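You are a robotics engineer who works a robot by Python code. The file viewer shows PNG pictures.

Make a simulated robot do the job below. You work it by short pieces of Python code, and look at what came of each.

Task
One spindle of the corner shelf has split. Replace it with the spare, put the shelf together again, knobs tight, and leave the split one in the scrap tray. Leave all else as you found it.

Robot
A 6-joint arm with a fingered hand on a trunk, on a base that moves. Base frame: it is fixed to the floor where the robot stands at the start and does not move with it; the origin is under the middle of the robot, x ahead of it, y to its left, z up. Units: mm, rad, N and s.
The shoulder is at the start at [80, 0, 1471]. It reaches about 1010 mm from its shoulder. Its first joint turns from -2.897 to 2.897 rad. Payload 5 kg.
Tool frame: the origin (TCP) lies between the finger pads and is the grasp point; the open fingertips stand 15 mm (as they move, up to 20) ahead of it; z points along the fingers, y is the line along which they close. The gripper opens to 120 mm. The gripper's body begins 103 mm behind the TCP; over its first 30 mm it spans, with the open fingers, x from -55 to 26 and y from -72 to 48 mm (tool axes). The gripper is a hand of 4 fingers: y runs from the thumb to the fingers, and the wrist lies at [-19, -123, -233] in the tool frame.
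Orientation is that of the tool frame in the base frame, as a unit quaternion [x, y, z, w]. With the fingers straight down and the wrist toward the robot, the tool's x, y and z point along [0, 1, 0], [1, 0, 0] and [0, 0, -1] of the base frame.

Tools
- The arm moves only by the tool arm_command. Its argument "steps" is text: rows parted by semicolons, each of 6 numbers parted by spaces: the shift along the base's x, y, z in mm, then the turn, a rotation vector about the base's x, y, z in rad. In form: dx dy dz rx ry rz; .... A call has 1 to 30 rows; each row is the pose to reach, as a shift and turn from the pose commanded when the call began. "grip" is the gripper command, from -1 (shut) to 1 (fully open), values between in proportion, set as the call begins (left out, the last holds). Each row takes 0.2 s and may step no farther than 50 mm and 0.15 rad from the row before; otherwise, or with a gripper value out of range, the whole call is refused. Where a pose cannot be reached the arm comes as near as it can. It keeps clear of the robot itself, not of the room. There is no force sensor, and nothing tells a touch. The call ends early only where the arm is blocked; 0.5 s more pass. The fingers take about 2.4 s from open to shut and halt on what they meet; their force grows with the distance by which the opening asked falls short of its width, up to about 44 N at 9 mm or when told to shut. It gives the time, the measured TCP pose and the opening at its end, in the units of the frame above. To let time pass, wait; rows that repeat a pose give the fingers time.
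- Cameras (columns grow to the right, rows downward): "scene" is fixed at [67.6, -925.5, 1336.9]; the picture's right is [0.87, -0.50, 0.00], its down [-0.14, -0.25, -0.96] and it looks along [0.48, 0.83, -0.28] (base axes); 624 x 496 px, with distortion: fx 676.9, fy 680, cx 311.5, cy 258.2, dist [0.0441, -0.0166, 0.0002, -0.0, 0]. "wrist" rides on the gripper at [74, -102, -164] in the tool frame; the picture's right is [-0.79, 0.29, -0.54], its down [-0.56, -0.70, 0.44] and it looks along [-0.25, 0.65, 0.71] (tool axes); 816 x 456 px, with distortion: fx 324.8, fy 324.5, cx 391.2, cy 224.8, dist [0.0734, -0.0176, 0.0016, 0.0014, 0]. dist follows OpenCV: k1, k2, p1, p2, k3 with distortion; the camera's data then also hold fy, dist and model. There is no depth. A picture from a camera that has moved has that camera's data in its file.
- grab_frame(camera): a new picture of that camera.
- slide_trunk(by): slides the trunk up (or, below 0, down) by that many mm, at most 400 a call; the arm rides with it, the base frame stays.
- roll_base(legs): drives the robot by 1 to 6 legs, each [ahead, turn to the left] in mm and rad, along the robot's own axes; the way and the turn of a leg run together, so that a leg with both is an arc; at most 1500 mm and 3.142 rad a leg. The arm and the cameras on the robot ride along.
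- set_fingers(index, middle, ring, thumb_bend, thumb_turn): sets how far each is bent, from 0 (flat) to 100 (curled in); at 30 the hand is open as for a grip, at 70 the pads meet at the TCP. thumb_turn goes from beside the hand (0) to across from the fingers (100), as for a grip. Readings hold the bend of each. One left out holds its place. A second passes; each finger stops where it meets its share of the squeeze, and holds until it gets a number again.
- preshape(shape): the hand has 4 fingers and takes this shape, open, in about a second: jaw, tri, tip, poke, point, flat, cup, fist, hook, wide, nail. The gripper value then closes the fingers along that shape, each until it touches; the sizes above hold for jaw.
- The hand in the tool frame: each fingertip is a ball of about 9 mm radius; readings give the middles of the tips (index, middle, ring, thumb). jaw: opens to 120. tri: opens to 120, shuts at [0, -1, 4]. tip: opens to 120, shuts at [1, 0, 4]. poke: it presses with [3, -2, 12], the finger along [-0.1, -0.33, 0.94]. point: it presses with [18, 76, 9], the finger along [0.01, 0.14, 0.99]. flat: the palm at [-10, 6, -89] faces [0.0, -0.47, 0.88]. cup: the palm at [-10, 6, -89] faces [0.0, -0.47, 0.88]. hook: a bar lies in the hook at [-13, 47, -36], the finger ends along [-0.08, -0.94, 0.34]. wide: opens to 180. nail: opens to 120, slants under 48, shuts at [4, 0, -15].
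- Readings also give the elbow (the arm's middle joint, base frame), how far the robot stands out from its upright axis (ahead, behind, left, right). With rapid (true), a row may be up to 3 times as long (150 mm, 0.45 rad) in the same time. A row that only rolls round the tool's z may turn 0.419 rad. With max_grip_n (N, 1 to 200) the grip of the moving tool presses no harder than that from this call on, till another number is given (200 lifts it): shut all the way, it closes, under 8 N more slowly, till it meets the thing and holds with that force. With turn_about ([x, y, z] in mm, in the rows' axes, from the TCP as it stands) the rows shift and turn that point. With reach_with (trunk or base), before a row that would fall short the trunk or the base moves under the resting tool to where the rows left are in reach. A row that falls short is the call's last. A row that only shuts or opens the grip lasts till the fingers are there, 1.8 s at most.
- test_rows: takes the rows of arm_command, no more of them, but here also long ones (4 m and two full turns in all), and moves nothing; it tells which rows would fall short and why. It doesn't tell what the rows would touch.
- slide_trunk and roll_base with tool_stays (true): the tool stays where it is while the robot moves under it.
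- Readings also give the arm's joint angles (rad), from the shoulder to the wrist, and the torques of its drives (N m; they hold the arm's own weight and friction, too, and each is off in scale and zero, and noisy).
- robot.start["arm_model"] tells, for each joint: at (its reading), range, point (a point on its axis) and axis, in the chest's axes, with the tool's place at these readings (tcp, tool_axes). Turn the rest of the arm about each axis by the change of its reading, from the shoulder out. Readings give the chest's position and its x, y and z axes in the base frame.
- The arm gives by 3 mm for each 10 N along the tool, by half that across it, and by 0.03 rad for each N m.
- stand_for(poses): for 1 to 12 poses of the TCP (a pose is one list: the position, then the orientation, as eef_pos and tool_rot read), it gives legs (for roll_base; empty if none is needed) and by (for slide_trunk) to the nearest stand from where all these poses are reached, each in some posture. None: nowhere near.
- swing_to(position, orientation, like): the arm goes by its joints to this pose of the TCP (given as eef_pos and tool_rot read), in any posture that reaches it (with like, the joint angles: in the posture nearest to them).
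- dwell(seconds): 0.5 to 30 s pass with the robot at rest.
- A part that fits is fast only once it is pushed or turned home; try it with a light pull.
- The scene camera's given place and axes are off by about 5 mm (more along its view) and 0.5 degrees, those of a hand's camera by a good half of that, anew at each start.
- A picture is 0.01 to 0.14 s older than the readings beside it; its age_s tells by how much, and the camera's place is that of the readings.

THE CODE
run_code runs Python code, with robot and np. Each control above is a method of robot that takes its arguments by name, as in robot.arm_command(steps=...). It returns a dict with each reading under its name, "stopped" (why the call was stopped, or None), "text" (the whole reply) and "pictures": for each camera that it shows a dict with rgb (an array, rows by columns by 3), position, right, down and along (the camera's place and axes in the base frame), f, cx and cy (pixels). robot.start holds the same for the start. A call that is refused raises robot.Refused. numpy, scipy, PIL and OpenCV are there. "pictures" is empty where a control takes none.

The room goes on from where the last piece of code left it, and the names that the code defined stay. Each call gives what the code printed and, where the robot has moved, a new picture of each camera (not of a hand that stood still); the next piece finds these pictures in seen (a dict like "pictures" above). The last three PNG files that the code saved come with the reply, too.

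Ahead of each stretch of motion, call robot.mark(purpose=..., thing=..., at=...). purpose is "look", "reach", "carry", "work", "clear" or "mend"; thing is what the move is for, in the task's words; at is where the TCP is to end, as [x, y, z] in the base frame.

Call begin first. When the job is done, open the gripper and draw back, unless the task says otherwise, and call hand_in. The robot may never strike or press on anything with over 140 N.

Request:
begin()

```text
The code runs in /workdir/runs/start0.
time: 0.0
eef_pos: [445.4, 557.6, 1113.6]
tool_rot: [0.707, 0.707, 0.0, 0.0]
width: 119.4
shape: jaw
bend: [30.0, 30.0, 30.0, 30.0, 97.0]
fingertips: [[7.7, 67.7, 4.4], [-14.2, 68.6, 5.1], [-36.6, 69.1, -0.7], [0.2, -69.1, 1.6]]
joint angles: [-1.145, 0.696, 0.0, 1.487, -0.602, -1.831, 0.881]
joint torques: [-0.02, 34.02, -0.06, 6.67, -0.85, 1.18, 0.01]
elbow: [198.5, 265.0, 1187.3]
trunk travel left (down, up): [-750.0, 90.0]
robot x, y, heading: [-1.4, -0.6, 0.001]
stands out: [538.0, 296.0, 649.0, 338.0]
chest position: [-0.7, 1.1, 1469.9]
chest axes: [[1.0, 0.0, -0.0001], [0.0, 1.0, -0.0002], [0.0001, 0.0002, 1.0]]
at 0 s; pictures: scene, wrist
```

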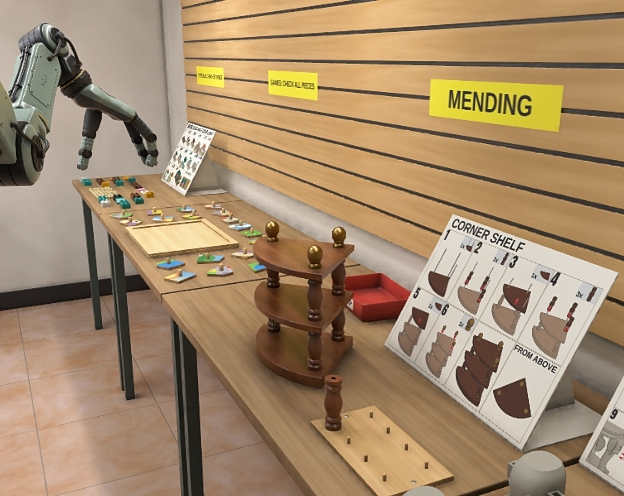

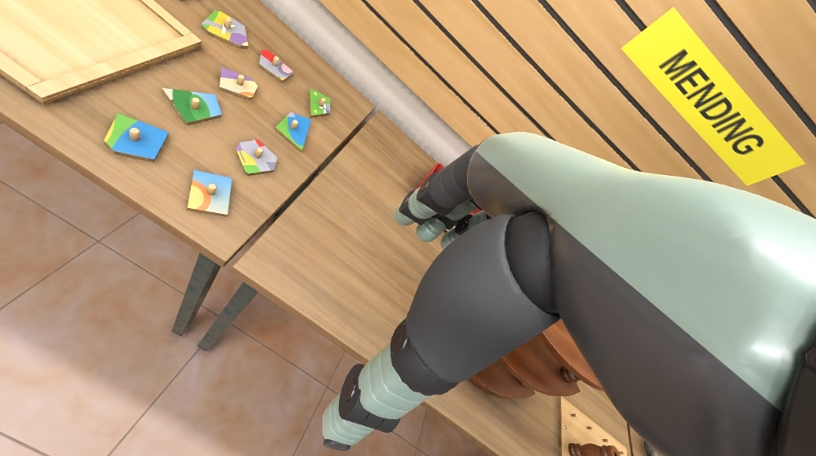

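```python
import numpy as np, cv2
from PIL import Image
s=robot.start
for k,v in s.items():
    if k!='pictures': print(k, v)
for c,p in s['pictures'].items():
    print(c,{k:v for k,v in p.items() if k!='rgb'})
im=s['pictures']['scene']['rgb']
def crop(im,x0,y0,x1,y1,z,name):
    Image.fromarray(im[y0:y1,x0:x1]).resize((int((x1-x0)*z),int((y1-y0)*z)),Image.BICUBIC).save(name)
crop(im,230,200,420,400,5,'a.png')
crop(im,370,200,624,470,4,'b.png')
crop(im,290,360,624,496,4,'c.png')
```

```text
stopped None
text time: 0.0
eef_pos: [445.4, 557.6, 1113.6]
tool_rot: [0.707, 0.707, 0.0, 0.0]
width: 119.4
shape: jaw
bend: [30.0, 30.0, 30.0, 30.0, 97.0]
fingertips: [[7.7, 67.7, 4.4], [-14.2, 68.6, 5.1], [-36.6, 69.1, -0.7], [0.2, -69.1, 1.6]]
joint angles: [-1.145, 0.696, 0.0, 1.487, -0.602, -1.831, 0.881]
joint torques: [-0.02, 34.02, -0.06, 6.67, -0.85, 1.18, 0.01]
elbow: [198.5, 265.0, 1187.3]
trunk travel left (down, up): [-750.0, 90.0]
robot x, y, heading: [-1.4, -0.6, 0.001]
stands out: [538.0, 296.0, 649.0, 338.0]
chest position: [-0.7, 1.1, 1469.9]
chest axes: [[1.0, 0.0, -0.0001], [0.0, 1.0, -0.0002], [0.0001, 0.0002, 1.0]]
time 0.0
eef_pos [445.4, 557.6, 1113.6]
tool_rot [0.707, 0.707, 0.0, 0.0]
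width 119.4
shape jaw
bend [30.0, 30.0, 30.0, 30.0, 97.0]
fingertips [[7.7, 67.7, 4.4], [-14.2, 68.6, 5.1], [-36.6, 69.1, -0.7], [0.2, -69.1, 1.6]]
joint angles [-1.145, 0.696, 0.0, 1.487, -0.602, -1.831, 0.881]
joint torques [-0.02, 34.02, -0.06, 6.67, -0.85, 1.18, 0.01]
elbow [198.5, 265.0, 1187.3]
trunk travel left (down, up) [-750.0, 90.0]
robot x, y, heading [-1.4, -0.6, 0.001]
stands out [538.0, 296.0, 649.0, 338.0]
chest position [-0.7, 1.1, 1469.9]
chest axes [[1.0, 0.0, -0.0001], [0.0, 1.0, -0.0002], [0.0001, 0.0002, 1.0]]
arm_model {'at': [-1.14581, 0.69569, 0.0, 1.48772, -0.60266, -1.82998, 0.88069], 'range': [[-2.86234, 2.86234], [-1.15192, 2.16421], [0.0, 0.0], [0.03491, 2.56563], [-2.86234, 2.86234], [-2.00713, 2.00713], [-3.00197, 3.00197]], 'point': [[79.9, -0.3, 105.1], [79.9, -0.3, 0.1], [112.2, 71.0, -93.7], [199.8, 264.6, -287.5], [245.6, 365.9, -256.6], [323.6, 538.1, -123.7], [365.7, 538.2, -179.6]], 'axis': [[0.0001, 0.0002, -1.0], [0.911, -0.4123, 0.0], [0.0, 0.0, 0.0], [0.911, -0.4123, 0.0], [0.3373, 0.7452, 0.5752], [0.6162, -0.6367, 0.4636], [0.6015, 0.0004, -0.7989]], 'slides': [False, False, False, False, False, False, False], 'tcp': [446.4, 557.7, -356.7], 'tool_axes': [[-0.0002, 1.0, 0.0004], [1.0, 0.0002, -0.0004], [-0.0004, 0.0004, -1.0]]}
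scene {'position': array([  67.6, -925.5, 1336.9]), 'right': array([ 0.8652, -0.5014,  0.    ]), 'down': array([-0.1428, -0.2464, -0.9586]), 'along': array([ 0.4806,  0.8294, -0.2848]), 'f': 676.9, 'cx': 311.5, 'cy': 258.2, 'fy': 680.0, 'dist': array([ 0.0441, -0.0166,  0.0002, -0.    ,  0.    ]), 'model': 'radial', 'age_s': 0.05}
wrist {'position': array([ 346. ,  632. , 1276.4]), 'right': array([ 0.2876, -0.7893,  0.5424]), 'down': array([-0.7008, -0.5595, -0.4424]), 'along': array([ 0.6527, -0.253 , -0.7142]), 'f': 324.8, 'cx': 391.2, 'cy': 224.8, 'fy': 324.5, 'dist': array([ 0.0734, -0.0176,  0.0016,  0.0014,  0.    ]), 'model': 'radial', 'age_s': 0.029}
at 0 s; pictures: a.png, b.png, c.png
```

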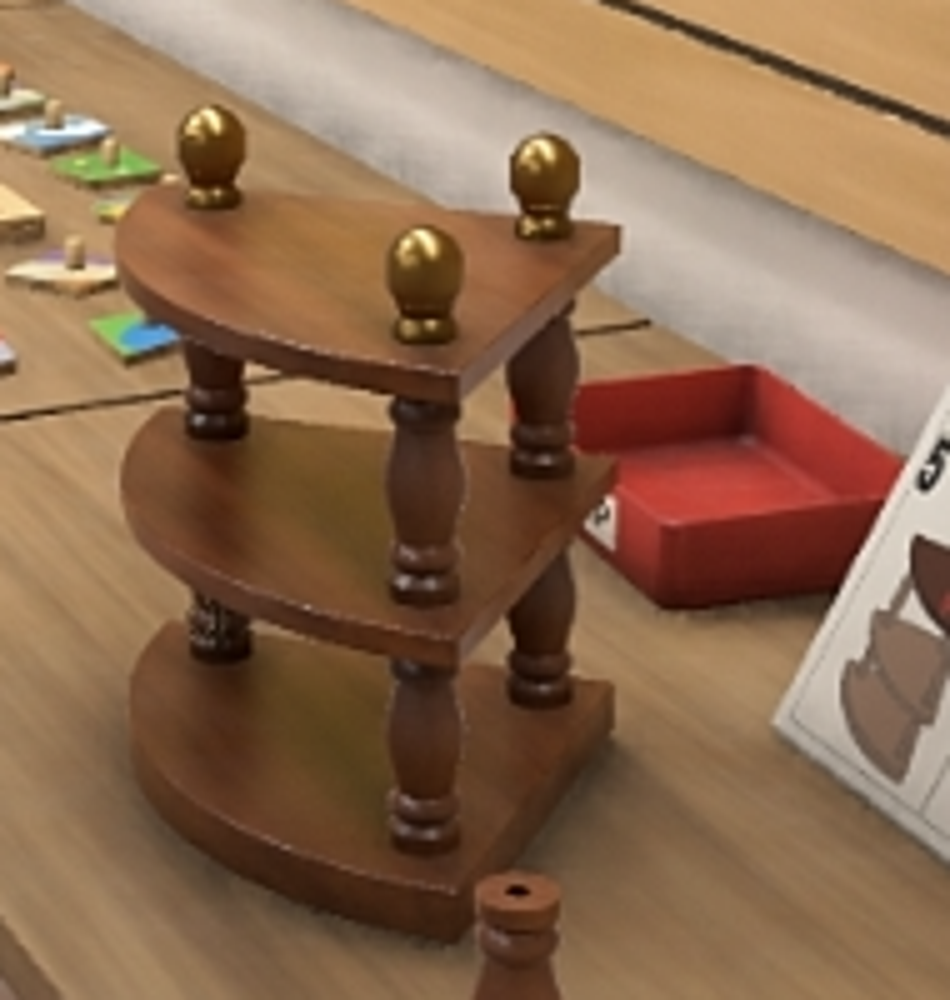

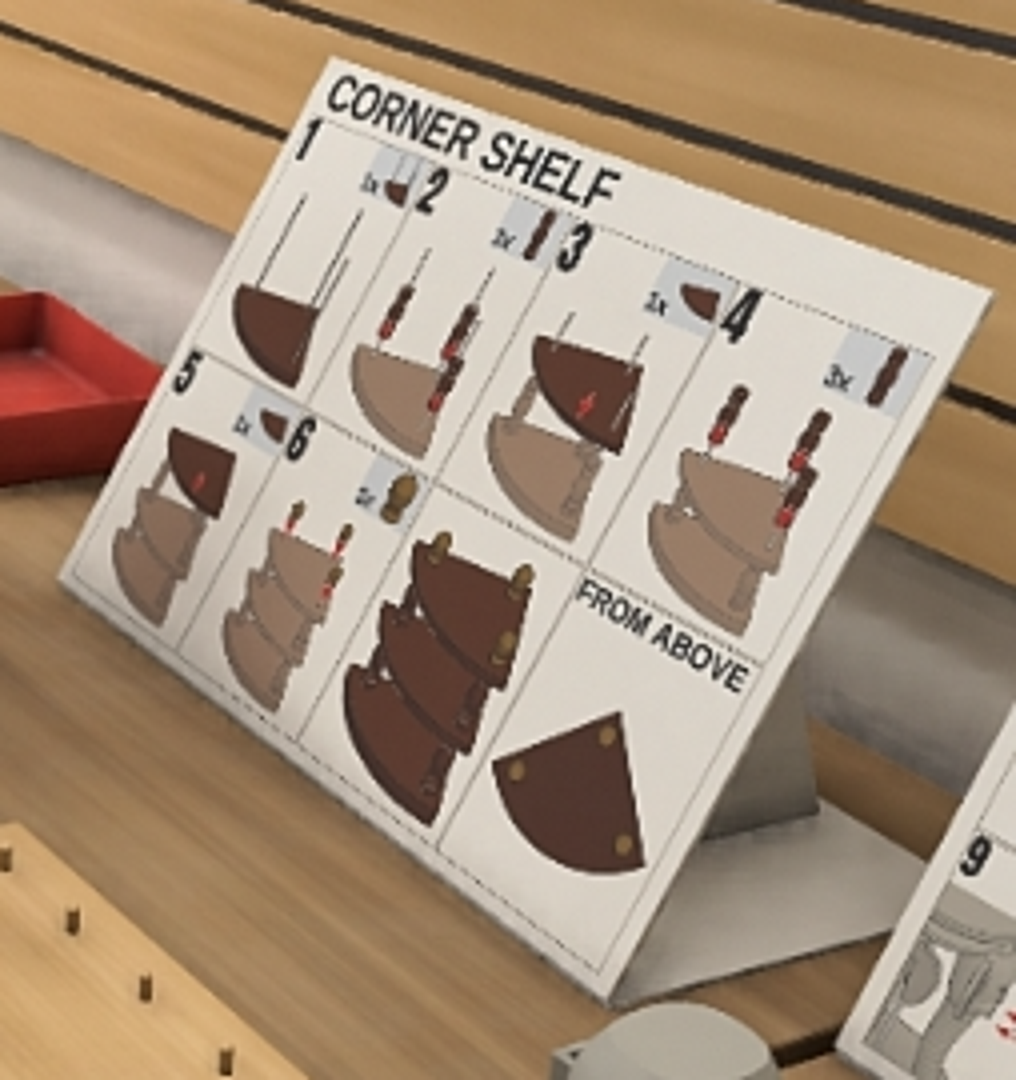

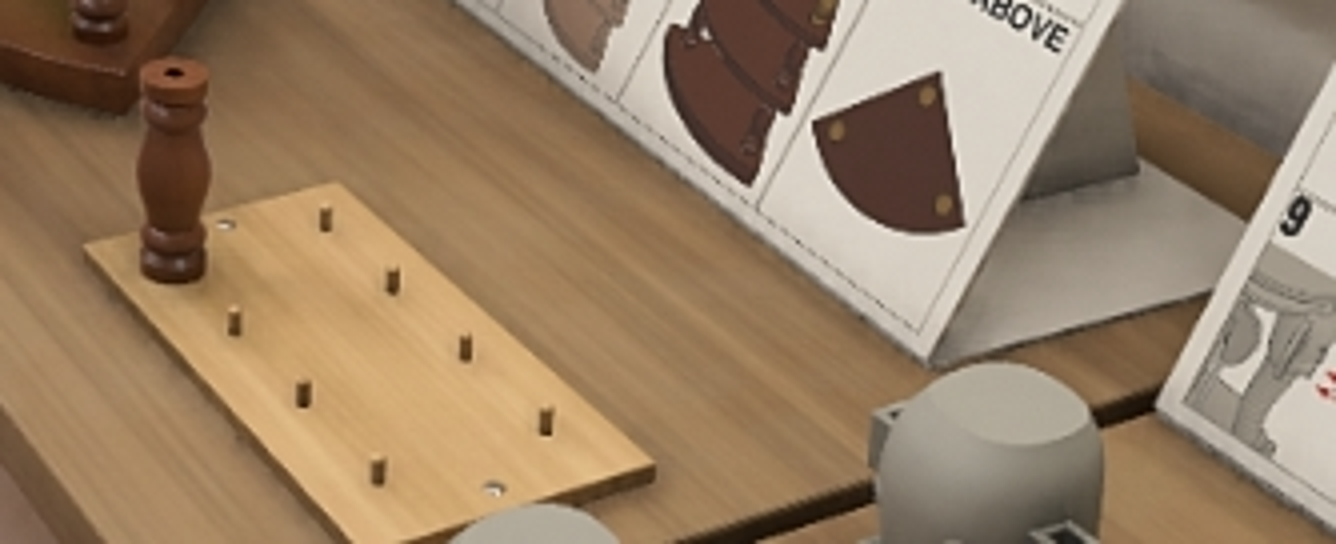

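```python
from scipy.spatial.transform import Rotation as Rot
from scipy.optimize import least_squares
np.set_printoptions(precision=3,suppress=True,linewidth=160)
def Kof(p): return np.array([[p['f'],0,p['cx']],[0,p['fy'],p['cy']],[0,0,1.]])
def Rof(p):
    M=np.array([p['right'],p['down'],p['along']],float)
    u,_,vt=np.linalg.svd(M); return u@vt
def ray(p,uv):
    n=cv2.undistortPoints(np.array([[uv]],float),Kof(p),np.array(p['dist'],float))[0,0]
    d=Rof(p).T@np.array([n[0],n[1],1.]); return np.array(p['position'],float),d/np.linalg.norm(d)
def proj(p,X):
    X=np.atleast_2d(np.array(X,float)); Xc=(X-np.array(p['position']))@Rof(p).T
    uv,_=cv2.projectPoints(Xc,np.zeros(3),np.zeros(3),Kof(p),np.array(p['dist'],float)); return uv[:,0,:]
def onz(p,uv,z):
    o,d=ray(p,uv); return o+d*(z-o[2])/d[2]
def tri(obs):
    A=np.zeros((3,3));b=np.zeros(3)
    for p,uv in obs:
        o,d=ray(p,uv);M=np.eye(3)-np.outer(d,d);A+=M;b+=M@o
    X=np.linalg.solve(A,b)
    return X,[np.round(proj(p,X)[0]-uv,1) for p,uv in obs]
S0=s['pictures']['scene'];W0=s['pictures']['wrist']
def cropg(im,x0,y0,x1,y1,z,name,step=10,gamma=1.0,pts=None):
    a=im[y0:y1,x0:x1].astype(float)/255
    a=(np.clip(a,0,1)**gamma*255).astype(np.uint8)
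    a=cv2.resize(a,None,fx=z,fy=z,interpolation=cv2.INTER_CUBIC)
    a=np.ascontiguousarray(a)
    if step:
        for x in range((x0//step+1)*step,x1,step):
            X=int((x-x0+.5)*z);cv2.line(a,(X,0),(X,8),(0,255,255),1);cv2.putText(a,str(x),(X-12,20),0,.4,(0,255,255),1)
        for y in range((y0//step+1)*step,y1,step):
            Y=int((y-y0+.5)*z);cv2.line(a,(0,Y),(8,Y),(0,255,255),1);cv2.putText(a,str(y),(10,Y+4),0,.4,(0,255,255),1)
    if pts is not None:
        for q in pts:
            if np.all(np.abs(q)<5000):
                cv2.circle(a,(int((q[0]-x0+.5)*z*16),int((q[1]-y0+.5)*z*16)),20,(0,255,0),-1,cv2.LINE_AA,4)
    Image.fromarray(a).save(name)
cropg(S0['rgb'],120,190,380,310,5,'a.png')
cropg(W0['rgb'],90,0,400,290,4,'b.png',20)
cropg(W0['rgb'],440,300,680,456,5,'c.png')
print(tri([(S0,(162,294)),(W0,(233,265))]))
print(tri([(S0,(359,264)),(W0,(375,109))]))
```

```text
(array([555.22 , 661.256, 764.587]), [array([ 1.6, -0.8]), array([-2.2,  2.2])])
(array([1120.404,  618.444,  765.95 ]), [array([ 0., -0.]), array([-0.,  0.])])
at 0 s; pictures: a.png, b.png, c.png
```

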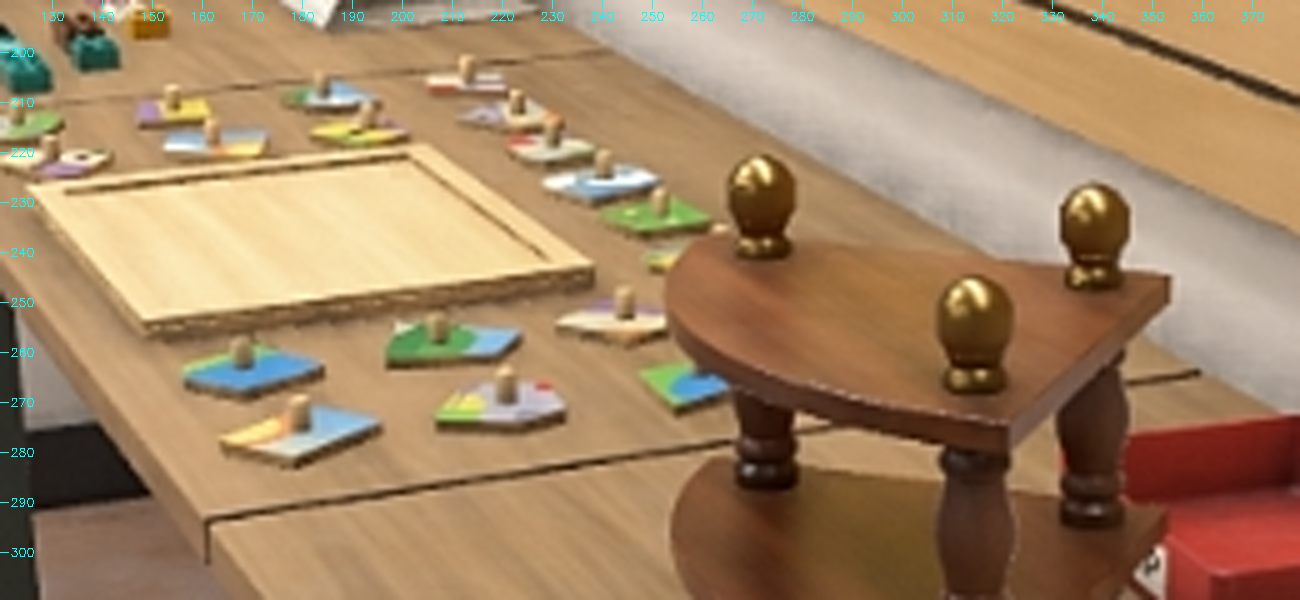

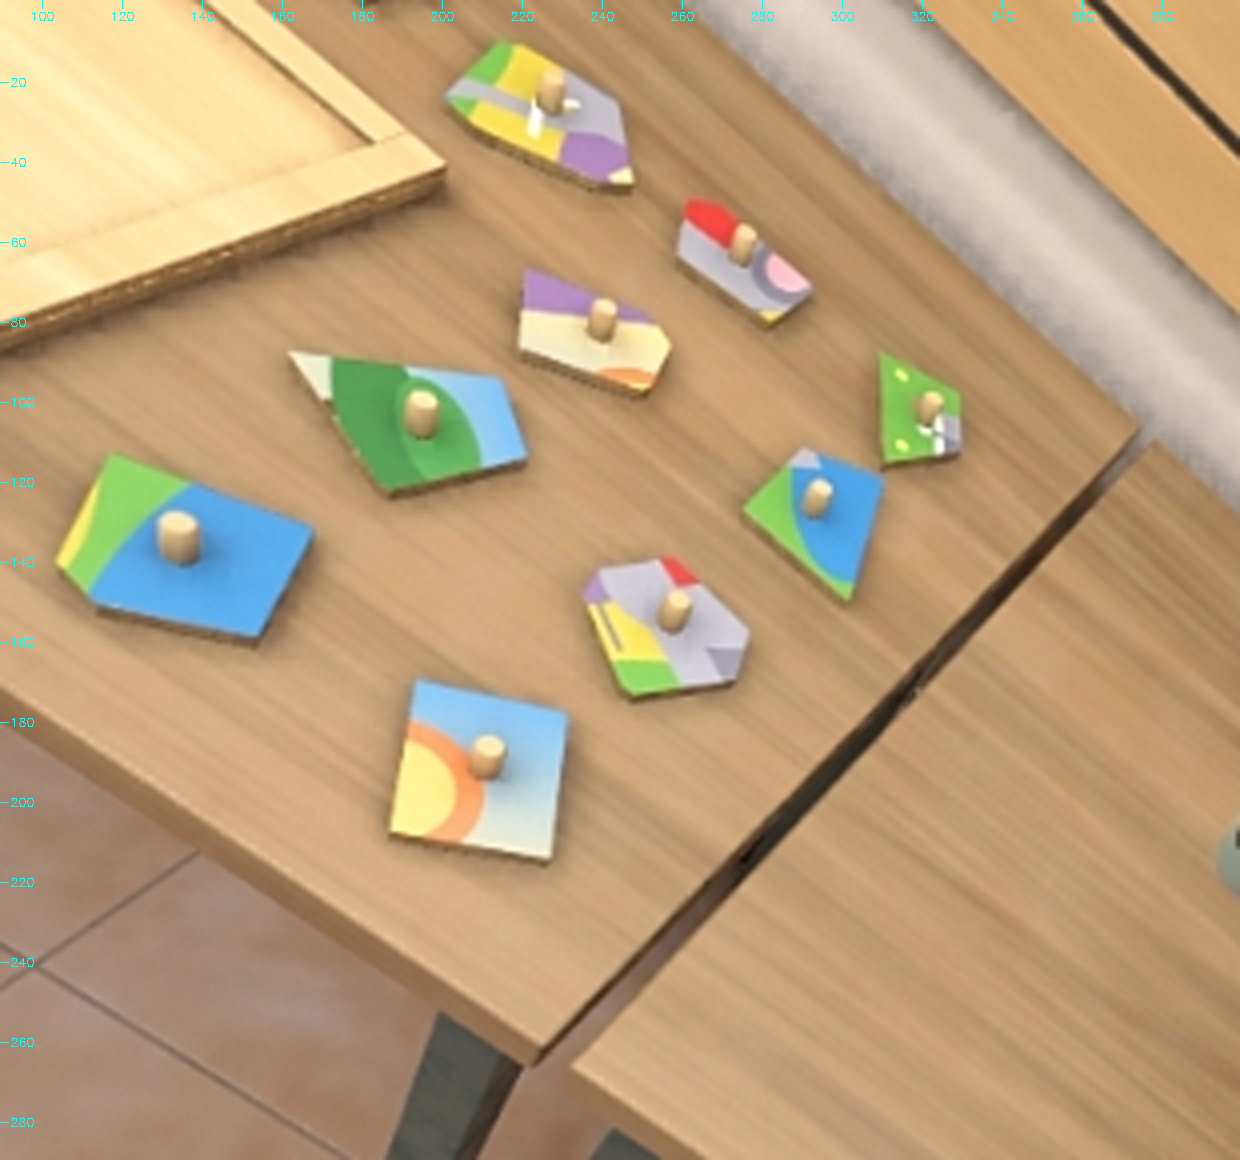

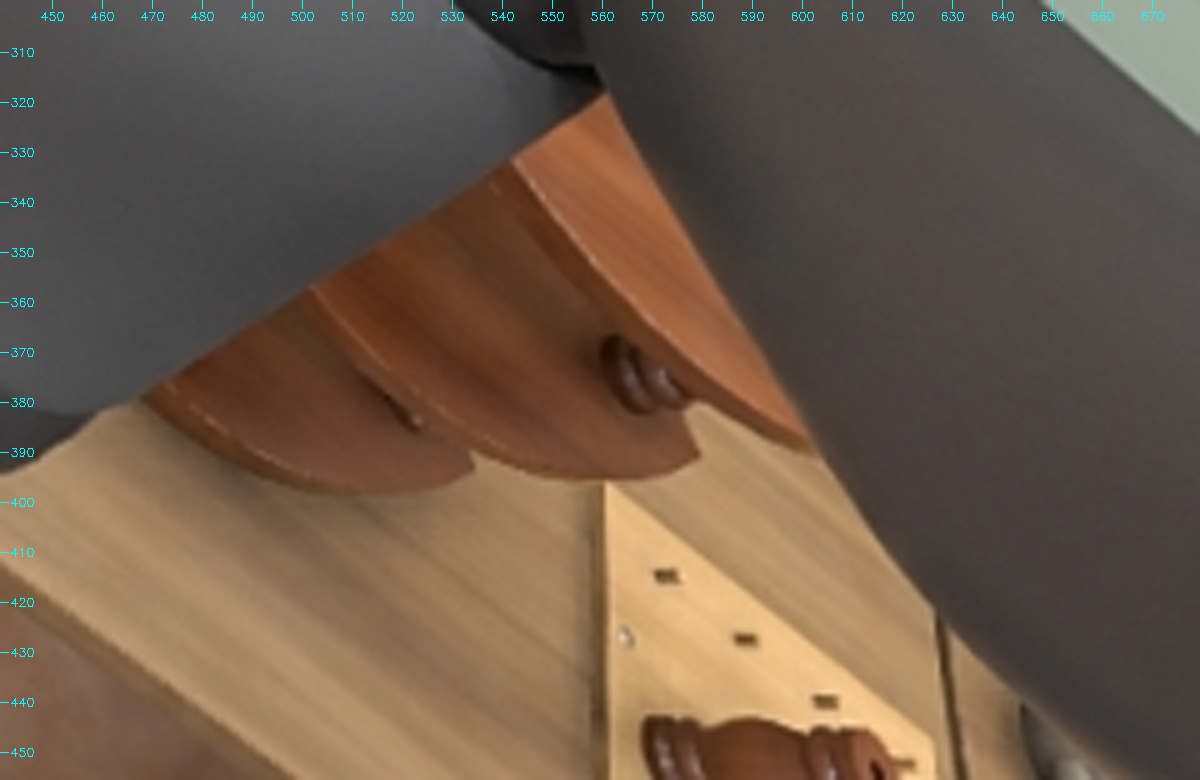

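```python
prs=[((168,258),(134,130)),((179.3,269.5),(211.5,186)),((220.8,263.5),(258.5,149)),((207,253),(194.5,99)),((244.6,247.5),(240.3,76)),((238.3,243.2),(201,41)),((161,293.6),(223,264.5)),((373.7,405.6),(561,396)),((321.3,378),(534.4,393)),((321.3,327.3),(579.6,390.6)),((333.3,378.2),(615,453.5)),((346.3,416),(564.6,427))]
for a,b in prs: print(a,tri([(S0,a),(W0,b)]))
fr=[robot.grab_frame(camera='scene')['pictures']['scene']['rgb'].astype(float) for i in range(8)]
avg=np.mean(fr,0).astype(np.uint8)
cropg(avg,245,215,365,395,7,'a.png',10,0.7)
cropg(avg,300,365,460,496,7,'b.png',10,0.9)
cropg(avg,255,305,295,345,20,'c.png',10,0.6)
```

```text
(168, 258) (array([645.53 , 877.243, 790.856]), [array([ 1.5, -1. ]), array([-2.9,  2.3])])
(179.3, 269.5) (array([634.74 , 754.594, 791.44 ]), [array([ 1.3, -0.9]), array([-2.1,  1.9])])
(220.8, 263.5) (array([749.039, 745.276, 792.695]), [array([ 0.7, -0.7]), array([-1.1,  1.1])])
(207, 253) (array([758.557, 867.937, 791.726]), [array([ 1.1, -1. ]), array([-1.8,  1.8])])
(244.6, 247.5) (array([871.755, 856.96 , 793.99 ]), [array([ 0.5, -0.6]), array([-0.8,  1. ])])
(238.3, 243.2) (array([892.35 , 946.906, 784.256]), [array([ 0.8, -0.9]), array([-1.3,  1.6])])
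(161, 293.6) (array([553.274, 672.638, 760.994]), [array([ 0.5, -0.2]), array([-0.7,  0.6])])
(373.7, 405.6) (array([681.15 , -80.385, 768.2  ]), [array([ 0.6, -0.6]), array([-0.4,  0.5])])
(321.3, 378) (array([640.192,  25.167, 784.239]), [array([ 0.6, -0.6]), array([-0.4,  0.6])])
(321.3, 327.3) (array([639.225,  25.3  , 881.644]), [array([ 0.3, -0.4]), array([-0.3,  0.4])])
(333.3, 378.2) (array([ 585.107, -103.12 ,  853.081]), [array([ 0.7, -0.7]), array([-0.5,  0.6])])
(346.3, 416) (array([621.608, -86.029, 767.778]), [array([ 0.5, -0.4]), array([-0.3,  0.4])])
at 0 s; pictures: a.png, b.png, c.png
```

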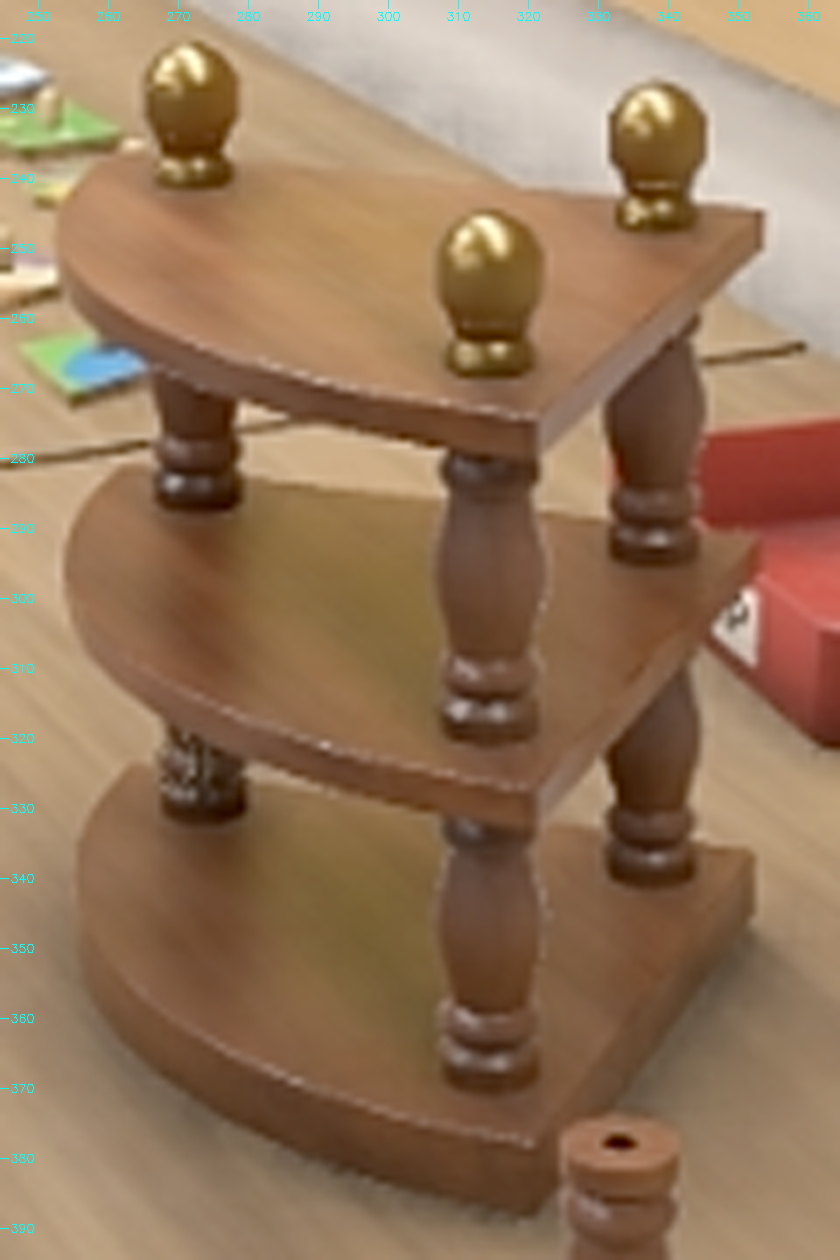

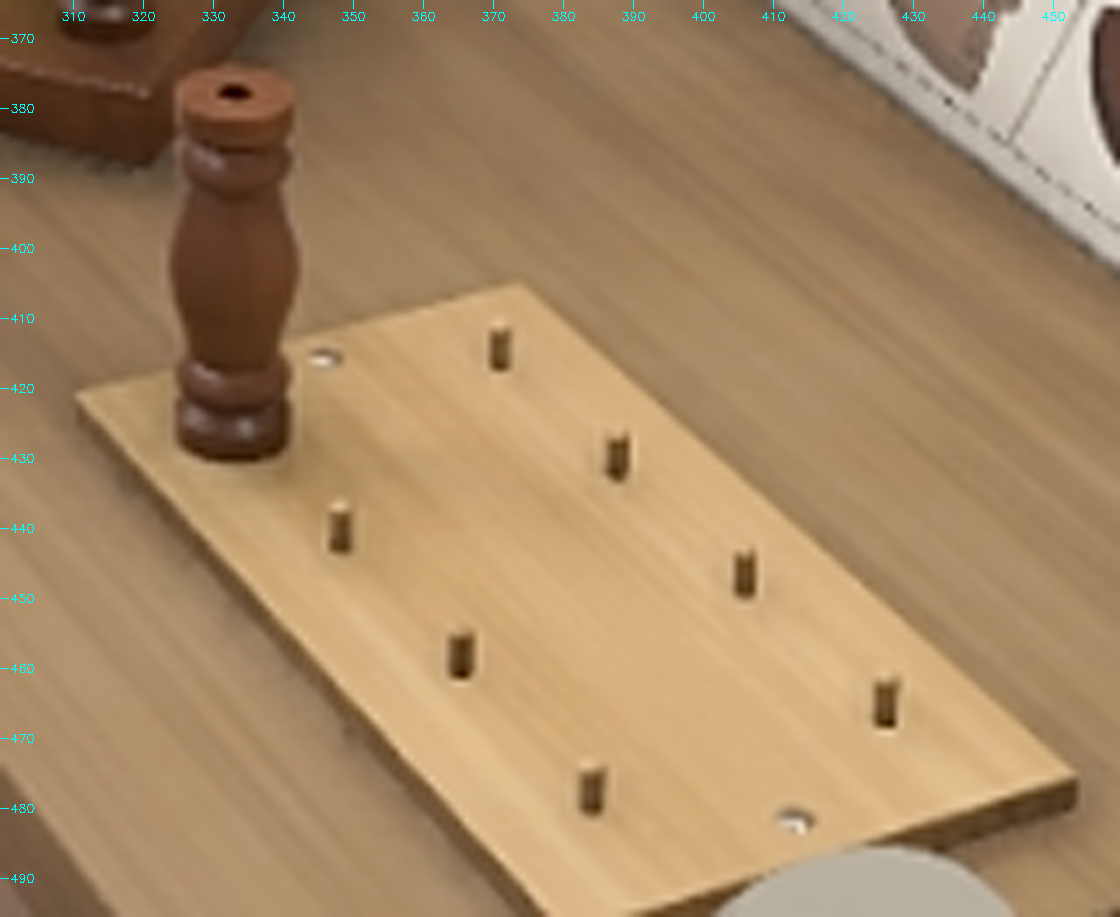

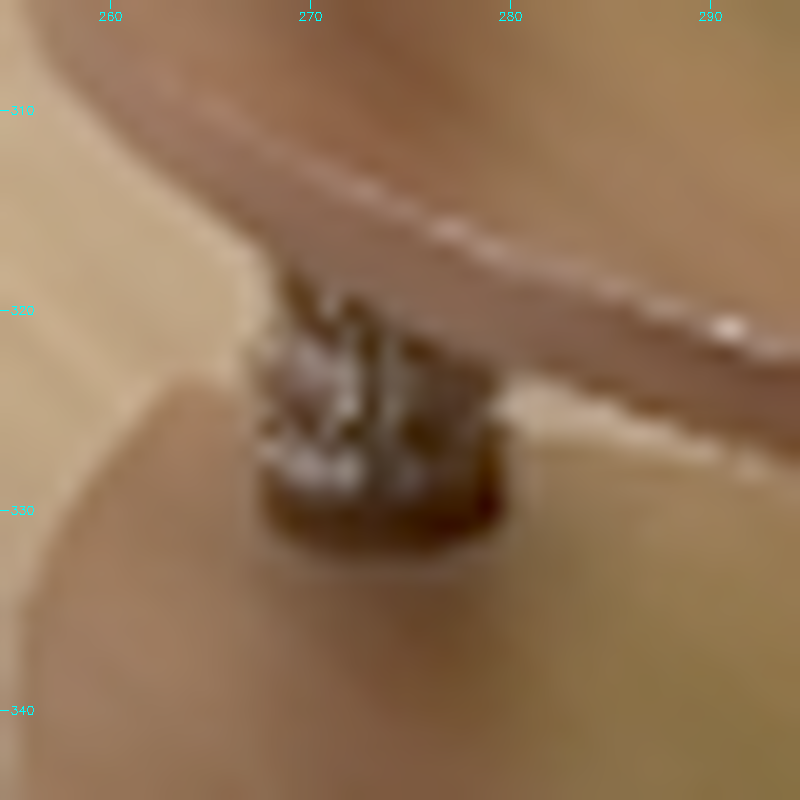

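```python
def vz(p,uv,xy):
    o,d=ray(p,uv); t=np.dot(np.array(xy)-o[:2],d[:2])/np.dot(d[:2],d[:2]); return o+t*d
c=(640,25)
for v in (388,377.7,332.6,327.2,279.6,273.9): print(v,vz(S0,(321.3,v),c))
for nm,uv in dict(apex=(353.5,244.6),nearc=(321.3,273.9),farc=(262,236.5),kL=(272.2,239.2),kN=(314.5,265.8),kA=(338.2,245.2)).items(): print(nm,onz(S0,uv,977))
for nm,uv in dict(apex=(352.4,336.3),nearc=(321.3,377.7),farc=(263,323.3),kL=(273.6,329.8),kN=(314.2,367.3),kA=(337.4,338.2)).items(): print(nm,onz(S0,uv,783))
for uv in [(333,426.7),(348.3,443),(365.4,461),(384,480.5),(371,417),(387.7,433),(405.8,449.5),(426,468),(310.3,421.3),(373.7,405.3),(453.3,475.5)]: print('peg',uv,onz(S0,uv,768))
for uv in [(380.5,273.5),(363,305),(362.5,321),(410,291),(346,277)]: print('tray',uv,onz(S0,uv,762),onz(S0,uv,800))
for uv in [(385,344.5),(522.5,450),(162,294),(305,495),(577,465)]: print('card/table',uv,onz(S0,uv,762))
print(vz(S0,(453,214),(930,250)))
print('knob top',vz(S0,(314.3,244.6),onz(S0,(314.5,265.8),977)[:2]),vz(S0,(307,255),onz(S0,(314.5,265.8),977)[:2]),vz(S0,(322.2,255),onz(S0,(314.5,265.8),977)[:2]))
```

```text
388 [639.179  25.493 763.427]
377.7 [639.111  25.534 783.785]
332.6 [638.817  25.71  870.847]
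327.2 [638.782  25.731 881.048]
279.6 [638.478  25.913 968.944]
273.9 [638.442  25.935 979.229]
apex [795.399 162.792 977.   ]
nearc [642.     31.864 977.   ]
farc [664.943 311.748 977.   ]
kL [673.523 281.615 977.   ]
kN [655.68   78.563 977.   ]
kA [766.519 174.353 977.   ]
apex [792.203 155.982 783.   ]
nearc [639.922  26.883 783.   ]
farc [663.442 312.824 783.   ]
kL [666.782 268.772 783.   ]
kN [650.285  69.984 783.   ]
kA [760.059 163.187 783.   ]
peg (333, 426.7) [ 583.155 -104.715  768.   ]
peg (348.3, 443) [ 578.414 -156.928  768.   ]
peg (365.4, 461) [ 573.906 -209.78   768.   ]
peg (384, 480.5) [ 569.571 -261.947  768.   ]
peg (371, 417) [ 653.507 -110.198  768.   ]
peg (387.7, 433) [ 648.044 -163.858  768.   ]
peg (405.8, 449.5) [ 644.049 -215.209  768.   ]
peg (426, 468) [ 639.855 -267.737  768.   ]
peg (310.3, 421.3) [559.944 -71.972 768.   ]
peg (373.7, 405.3) [679.868 -80.477 768.   ]
peg (453.3, 475.5) [ 661.789 -301.06   768.   ]
tray (380.5, 273.5) [1128.946  524.685  762.   ] [1058.792  428.83   800.   ]
tray (363, 305) [947.153 343.709 762.   ] [889.016 259.816 800.   ]
tray (362.5, 321) [887.898 258.767 762.   ] [833.678 180.488 800.   ]
tray (410, 291) [1108.936  367.908  762.   ] [1040.105  282.415  800.   ]
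tray (346, 277) [1029.364  546.476  762.   ] [965.793 449.181 800.   ]
card/table (385, 344.5) [854.836 126.956 762.   ]
card/table (522.5, 450) [ 803.8   -296.497  762.   ]
card/table (162, 294) [552.134 664.597 762.   ]
card/table (305, 495) [ 461.724 -227.611  762.   ]
card/table (577, 465) [ 843.257 -363.631  762.   ]
[1040.718  149.804 1013.771]
knob top [ 655.33    78.768 1016.376] [643.991  85.229 997.178] [667.472  71.468 997.217]
at 0 s; pictures: none, as the robot has not moved
```

```python
AM=s['arm_model']
q_at=np.array(AM['at']);RNG=np.array(AM['range']);PT=np.array(AM['point']);AX=np.array(AM['axis'],float)
for i in range(7):
    n=np.linalg.norm(AX[i]); 
    if n>0: AX[i]/=n
TCP0=np.array(AM['tcp']);RT0=np.array(AM['tool_axes']).T
def rv(v): return Rot.from_rotvec(v).as_matrix()
def _rod(a,t):
    K=np.array([[0,-a[2],a[1]],[a[2],0,-a[0]],[-a[1],a[0],0]]);return np.eye(3)+np.sin(t)*K+(1-np.cos(t))*K@K
JI=[0,1,3,4,5,6]
def fk(q,full=False):
    R=np.eye(3);t=np.zeros(3);ps=[];ax=[]
    for i in JI:
        ps.append(R@PT[i]+t);ax.append(R@AX[i])
        Ri=_rod(AX[i],q[i]-q_at[i]);t=R@(PT[i]-Ri@PT[i])+t;R=R@Ri
    if full: return R@TCP0+t,R@RT0,ps,ax
    return R@TCP0+t,R@RT0
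def ik(p,R,q0,it=60):
    q=np.array(q0,float)
    for k in range(it):
        P,Q,ps,ax=fk(q,True)
        e=np.r_[(p-P)/300,Rot.from_matrix(R@Q.T).as_rotvec()]
        if np.linalg.norm(e)<1e-4: return q,True
        J=np.array([np.r_[np.cross(a,P-o)/300,a] for a,o in zip(ax,ps)]).T
        dq=np.linalg.solve(J.T@J+1e-4*np.eye(6),J.T@e)
        m=np.abs(dq).max()
        if m>.4:dq*=.4/m
        q[JI]+=dq;q=np.clip(q,RNG[:,0],RNG[:,1])
    return q,False
RD=np.array([[0,1,0],[1,0,0],[0,0,-1.]])   # fingers down, wrist toward robot
def Rz(a): return rv([0,0,a])
def toch(p,R,st):
    x,y,h,z=st;M=Rz(-h);return M@(np.array(p,float)-[x,y,z]),M@R
def yawrange(p,st,R0=RD,qs=q_at):
    q,ok=ik(*toch(p,R0,st),qs,200)
    if not ok: return None
    out=[]
    for sg in(-1,1):
        qq=q.copy();a=0
        while abs(a)<7:
            q2,ok=ik(*toch(p,Rz(a+sg*.1)@R0,st),qq,20)
            if not ok or np.abs(q2-qq).max()>.6: break
            qq=q2;a+=sg*.1
        out.append(round(a,1))
    return out,q
for zc in (1470,1560):
  for d in (450,500,550,600,650,700,750):
    print(zc,d,yawrange([80+d,0,1003],(0,0,0,zc)))
```

```text
1470 450 ([-1.2, 1.2], array([ 0.059, -0.014,  0.   ,  2.23 ,  0.035, -1.571, -0.047]))
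1470 500 ([-1.3, 1.4], array([ 0.051,  0.1  ,  0.   ,  2.095,  0.03 , -1.549, -0.041]))
1470 550 ([-1.4, 1.6], array([ 0.045,  0.211,  0.   ,  1.946,  0.027, -1.512, -0.038]))
1470 600 ([-1.6, 2.0], array([ 0.04 ,  0.321,  0.   ,  1.784,  0.024, -1.46 , -0.035]))
1470 650 ([-2.1, 1.8], array([ 0.036,  0.435,  0.   ,  1.604,  0.022, -1.393, -0.033]))
1470 700 ([-1.7, 1.4], array([ 0.033,  0.556,  0.   ,  1.398,  0.02 , -1.309, -0.032]))
1470 750 ([-1.3, 1.0], array([ 0.031,  0.692,  0.   ,  1.151,  0.019, -1.198, -0.032]))
1560 450 ([-1.6, 1.7], array([ 0.059, -0.104,  0.   ,  2.039,  0.036, -1.29 , -0.057]))
1560 500 ([-1.7, 1.8], array([ 0.051,  0.017,  0.   ,  1.91 ,  0.032, -1.282, -0.05 ]))
1560 550 ([-1.9, 3.0], array([ 0.045,  0.136,  0.   ,  1.766,  0.028, -1.257, -0.045]))
1560 600 ([-2.3, 2.0], array([ 0.04 ,  0.256,  0.   ,  1.603,  0.026, -1.215, -0.041]))
1560 650 ([-1.8, 1.5], array([ 0.036,  0.382,  0.   ,  1.417,  0.024, -1.154, -0.039]))
1560 700 ([-1.4, 1.1], array([ 0.033,  0.519,  0.   ,  1.195,  0.023, -1.068, -0.038]))
1560 750 ([-1.0, 0.7], array([ 0.031,  0.683,  0.   ,  0.905,  0.022, -0.943, -0.038]))
at 0 s; pictures: none, as the robot has not moved
```

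```python
CMD=dict(p=np.array(s['eef_pos'],float),R=RD.copy())
def rows_for(poses,p0=None,R0=None):
    p0=CMD['p'] if p0 is None else p0;R0=CMD['R'] if R0 is None else R0
    return '; '.join(' '.join('%.2f'%v for v in (np.array(p)-p0))+' '+' '.join('%.5f'%v for v in Rot.from_matrix(R@R0.T).as_rotvec()) for p,R in poses)
RB=np.array([[0,-1,0],[0,0,-1],[1,0,0.]]).T   # tool z ahead, thumb on top
print(RB, np.linalg.det(RB))
for st in [(0,0,0,1470),(60,0,0,1470),(100,200,0,1470),(50,200,0,1470),(0,200,0,1470)]:
  for z in (875,1020):
    p,R=toch([620,172,z],Rz(-.1)@RB,st)
    q,ok=ik(p,R,[-.3,0,0,1.5,0,-.5,0],200)
    el=fk(q,True)[2][2]
    t=robot.test_rows(steps=rows_for([([560,300,1114],RD),(p+[0,0,1470],R)]))
    print(st,z,ok,q,el,t['text'][:400])
```

```text
[[ 0.  0.  1.]
 [-1.  0.  0.]
 [ 0. -1.  0.]] 1.0
(0, 0, 0, 1470) 875 True [-0.606  0.007  0.     1.485 -0.754 -0.858 -2.118] [ 114.111   23.442 -406.751] every row is in reach
fingertips at the last pose, as now bent (base frame): [[624.0, 164.0, 807.0], [628.0, 186.0, 806.0], [625.0, 208.0, 806.0], [623.0, 172.0, 944.0]]
(0, 0, 0, 1470) 1020 True [-0.606  0.014  0.     1.904 -0.591 -1.195 -2.427] [ 116.587   25.159 -406.431] every row is in reach
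fingertips at the last pose, as now bent (base frame): [[624.0, 164.0, 952.0], [628.0, 186.0, 951.0], [625.0, 208.0, 951.0], [623.0, 172.0, 1089.0]]
(60, 0, 0, 1470) 875 True [-0.709 -0.111  0.     1.608 -0.801 -0.935 -2.029] [  75.09    -4.378 -408.828] every row is in reach
fingertips at the last pose, as now bent (base frame): [[564.0, 164.0, 807.0], [568.0, 186.0, 806.0], [565.0, 208.0, 806.0], [563.0, 172.0, 944.0]]
(60, 0, 0, 1470) 1020 True [-0.709 -0.101  0.     2.026 -0.653 -1.258 -2.347] [  78.125   -1.773 -408.87 ] every row is in reach
fingertips at the last pose, as now bent (base frame): [[564.0, 164.0, 952.0], [568.0, 186.0, 951.0], [565.0, 208.0, 951.0], [563.0, 172.0, 1089.0]]
(100, 200, 0, 1470) 875 True [-0.07  -0.396  0.     1.839 -0.266 -0.541 -2.81 ] [ -41.18    -8.689 -390.456] would fall short: row 2 (row 2: the arm would meet the robot's body; short by 75.0 mm and 0.576 rad; the last pose is in reach with the trunk moved by -250.0 mm; with reach_with the robot looks for a place from which the rows are in reach)
fingertips at the last pose, as now bent (base frame): [[524.0, -36.0, 807.0], [528.0, -14.0, 806.0], [525.0, 8.0, 806.0], [523.0, -28.0, 944.0]]
(100, 200, 0, 1470) 1020 True [-0.07  -0.407  0.     2.274 -0.167 -0.955 -2.942] [ -45.415   -9.004 -389.111] would fall short: row 2 (row 2: the arm would meet the robot's body; short by 50.0 mm and 0.436 rad; no clear posture reaches the last pose from here; it does with the base -100.0 mm ahead and 0.0 to the left; it does with the tool turned by [0.017, 0.192, -0.192] rad about the base axes; with reach_with the robot looks for a place from which the rows are in reach)
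fingertips at the last pose, as 
(50, 200, 0, 1470) 875 True [-0.057 -0.277  0.     1.755 -0.233 -0.571 -2.85 ] [   5.892   -4.394 -402.106] every row is in reach
fingertips at the last pose, as now bent (base frame): [[574.0, -36.0, 807.0], [578.0, -14.0, 806.0], [575.0, 8.0, 806.0], [573.0, -28.0, 944.0]]
(50, 200, 0, 1470) 1020 True [-0.057 -0.275  0.     2.18  -0.15  -0.992 -2.965] [   6.994   -4.34  -402.308] every row is in reach
fingertips at the last pose, as now bent (base frame): [[574.0, -36.0, 952.0], [578.0, -14.0, 951.0], [575.0, 8.0, 951.0], [573.0, -28.0, 1089.0]]
(0, 200, 0, 1470) 875 True [-0.047 -0.157  0.     1.653 -0.214 -0.587 -2.874] [  54.538   -1.409 -408.089] every row is in reach
fingertips at the last pose, as now bent (base frame): [[624.0, -36.0, 807.0], [628.0, -14.0, 806.0], [625.0, 8.0, 806.0], [623.0, -28.0, 944.0]]
(0, 200, 0, 1470) 1020 True [-0.048 -0.148  0.     2.072 -0.139 -1.008 -2.978] [  58.241   -1.236 -408.302] every row is in reach
fingertips at the last pose, as now bent (base frame): [[624.0, -36.0, 952.0], [628.0, -14.0, 951.0], [625.0, 8.0, 951.0], [623.0, -28.0, 1089.0]]
at 0 s; pictures: scene, wrist
```

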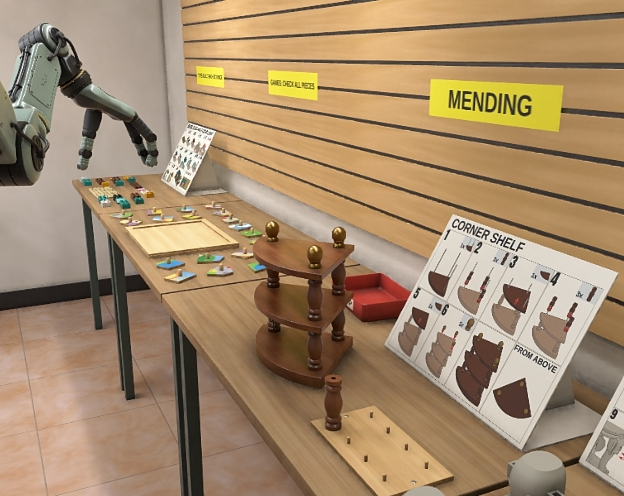

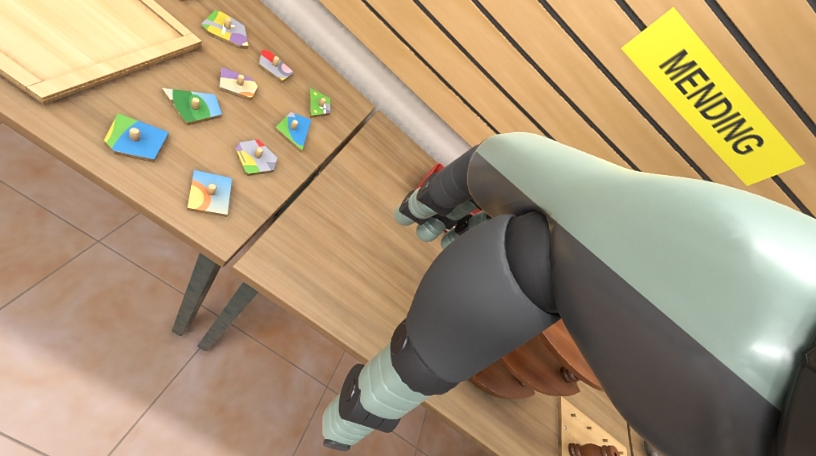

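```python
def Ry(a): return rv([0,a,0])
def Rx(a): return rv([a,0,0])
RS=np.array([[0,0,1],[0,-1,0],[1,0,0.]]).T  # tool z ahead, tool x up
def ikb(p,R,st,seeds=None):
    best=None
    pc,Rc=toch(p,R,st);az=-np.arctan2(pc[1],pc[0]-80)
    for sd in seeds or [[az,0,0,1.5,0,-1,0],[az,0,0,1.5,-.7,-.8,-2],[az,0,0,1.5,-.5,-1,-1]]:
        q,ok=ik(pc,Rc,sd,150)
        if ok: return q,ok
    return q,False
def links(q,st):
    P,R,ps,ax=fk(q,True);M=Rz(st[2]);o=np.array([st[0],st[1],st[3]])
    return [M@v+o for v in (ps[1],ps[2],ps[4],P)]
def segd(a,b,c,d):
    t=np.linspace(0,1,30)[:,None];A=a+(b-a)*t;B=c+(d-c)*t
    return np.linalg.norm(A[:,None]-B[None],axis=2).min()
RODS=dict(N=np.array([651,70.]),L=np.array([667,269.]),A=np.array([760,163.]))
def rodclear(q,st):
    l=links(q,st);return min(segd(l[i],l[i+1],np.r_[r,783],np.r_[r,1005]) for r in RODS.values() for i in (1,2))
def uv2xy(u,v): return np.array([485,0])+u*np.array([.1008,.995])+v*np.array([.995,-.1008])
for st0 in [(60,120,0),(99,48,.9),(80,40,.9),(80,60,1.1)]:
    print('stand',st0)
    for k,r in RODS.items():
        az=np.arctan2(r[1]-st0[1]-80*np.sin(st0[2]),r[0]-st0[0]-80*np.cos(st0[2]))
        sd=[st0[2]-az,0,0,1.8,0,-1.3,0]
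        print(k,[yawrange(np.r_[r,1003],st0+(zc,),Rz(az)@RD,sd)[0] for zc in (1470,1560)])
    for nm,p,R,zc in [('mid',[620,172,875],Rz(-.1)@RB,1450),('high',[620,172,1030],Rz(-.1)@RB,1450),('parkB',np.r_[uv2xy(350,-15),767],Rz(.33)@RB,1450),('parkA',np.r_[uv2xy(590,-15),767],Rz(.33)@RB,1450),
        ('split',[667,269,845],Rz(.2)@Ry(.9)@RS,1450),('splitup',[667,269,1080],Rz(.2)@Ry(.9)@RS,1450),('tray',[935,350,825],Rz(.35)@Ry(.8)@RS,1300),('spare',[583,-105,830],Rz(.2)@Ry(.9)@RS,1450)]:
        q,ok=ikb(p,R,st0+(zc,));print(nm,ok,q,np.round(links(q,st0+(zc,))[1]),np.round(links(q,st0+(zc,))[2]),round(rodclear(q,st0+(zc,))))
```

```text
stand (60, 120, 0)
N [[-1.3, 1.4], [-1.7, 1.9]]
L [[-1.4, 1.5], [-1.9, 3.0]]
A [[-1.7, 2.1], [-2.1, 1.7]]
mid True [-0.362 -0.269  0.     1.808 -0.552 -0.747 -2.427] [  74.   95. 1047.] [390. 215. 998.] 107
high True [-0.362 -0.235  0.     2.24  -0.398 -1.164 -2.686] [  87.  100. 1045.] [ 390.  215. 1153.] 109
parkB True [-0.894 -0.294  0.     1.494 -0.934 -0.56  -1.925] [  89.   57. 1049.] [279. 293. 890.] 181
parkA True [-1.194  0.287  0.     0.841 -1.084 -0.757 -1.586] [ 196.  261. 1071.] [303. 531. 890.] 348
split True [-0.602  0.1    0.     1.486 -0.872 -1.358  2.298] [ 205.  165. 1049.] [ 486.  358. 1015.] 1
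splitup True [-0.603  0.237  0.     2.025 -0.877 -1.802  1.783] [ 250.  195. 1063.] [ 486.  358. 1250.] 75
tray True [-0.452  0.791  0.     0.708 -0.885 -1.01   2.244] [ 425.  258. 1041.] [727. 405. 979.] 96
spare True [ 0.48  -0.203  0.     1.761 -0.249 -0.688  1.242] [ 101.  140. 1044.] [ 402.  -16. 1000.] 187
stand (99, 48, 0.9)
N [[-1.3, 1.4], [-1.7, 1.9]]
L [[-1.4, 1.5], [-1.8, 2.3]]
A [[-1.7, 2.2], [-2.1, 1.8]]
mid True [ 0.493 -0.281  0.     1.817 -0.592 -0.769 -2.37 ] [  79.   81. 1048.] [390. 215. 998.] 107
high True [ 0.493 -0.247  0.     2.25  -0.433 -1.178 -2.644] [  92.   86. 1046.] [ 390.  215. 1153.] 109
parkB True [-0.051 -0.29   0.     1.49  -0.959 -0.604 -1.87 ] [ 103.   46. 1049.] [279. 293. 890.] 181
parkA True [-0.32   0.306  0.     0.81  -1.094 -0.773 -1.557] [ 204.  261. 1074.] [303. 531. 890.] 348
split True [ 0.267  0.095  0.     1.492 -0.876 -1.382  2.317] [ 211.  156. 1049.] [ 486.  358. 1015.] 1
splitup True [ 0.267  0.233  0.     2.031 -0.893 -1.821  1.797] [ 255.  188. 1063.] [ 486.  358. 1250.] 75
tray True [ 0.429  0.772  0.     0.745 -0.883 -1.036  2.242] [ 427.  252. 1036.] [727. 405. 979.] 94
spare True [ 1.365 -0.233  0.     1.786 -0.267 -0.688  1.266] [  99.  136. 1045.] [ 402.  -16. 1000.] 187
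stand (80, 40, 0.9)
N [[-1.3, 1.4], [-1.8, 2.0]]
L [[-1.5, 1.6], [-2.0, 2.5]]
A [[-1.9, 2.0], [-2.0, 1.6]]
mid True [ 0.494 -0.231  0.     1.777 -0.586 -0.777 -2.378] [  79.   81. 1045.] [390. 215. 998.] 107
high True [ 0.493 -0.194  0.     2.205 -0.432 -1.186 -2.648] [  93.   86. 1043.] [ 390.  215. 1153.] 109
parkB True [-0.006 -0.249  0.     1.459 -0.927 -0.576 -1.928] [  91.   53. 1046.] [279. 293. 890.] 181
parkA True [-0.287  0.361  0.     0.723 -1.127 -0.733 -1.533] [ 197.  270. 1083.] [303. 531. 890.] 348
split True [ 0.278  0.147  0.     1.427 -0.877 -1.365  2.32 ] [ 209.  160. 1053.] [ 486.  358. 1015.] 1
splitup True [ 0.278  0.275  0.     1.968 -0.884 -1.801  1.808] [ 250.  189. 1069.] [ 486.  358. 1250.] 75
tray True [ 0.431  0.894  0.     0.504 -0.943 -0.961  2.353] [ 435.  257. 1075.] [727. 405. 979.] 94
spare True [ 1.312 -0.199  0.     1.758 -0.325 -0.708  1.343] [  91.  120. 1043.] [ 402.  -16. 1000.] 187
stand (80, 60, 1.1)
N [[-1.4, 1.5], [-1.8, 2.2]]
L [[-1.5, 1.6], [-2.1, 2.4]]
A [[-2.2, 1.9], [-1.9, 1.5]]
mid True [ 0.804 -0.224  0.     1.772 -0.485 -0.721 -2.519] [  66.  116. 1045.] [390. 215. 998.] 107
high True [ 0.804 -0.187  0.     2.199 -0.345 -1.149 -2.749] [  80.  120. 1043.] [ 390.  215. 1153.] 109
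parkB True [ 0.317 -0.278  0.     1.482 -0.855 -0.481 -2.062] [  64.   79. 1048.] [279. 293. 890.] 181
parkA True [-0.035  0.283  0.     0.847 -1.08  -0.711 -1.626] [ 180.  268. 1070.] [303. 531. 890.] 348
split True [ 0.55   0.135  0.     1.443 -0.865 -1.312  2.27 ] [ 196.  180. 1052.] [ 486.  358. 1015.] 1
splitup True [ 0.55   0.266  0.     1.983 -0.847 -1.762  1.767] [ 239.  207. 1067.] [ 486.  358. 1250.] 75
tray True [ 0.679  0.892  0.     0.508 -0.93  -0.925  2.316] [ 428.  271. 1075.] [727. 405. 979.] 100
spare True [ 1.577 -0.14   0.     1.704 -0.249 -0.694  1.244] [ 100.  140. 1042.] [ 402.  -16. 1000.] 187
at 0 s; pictures: none, as the robot has not moved
```

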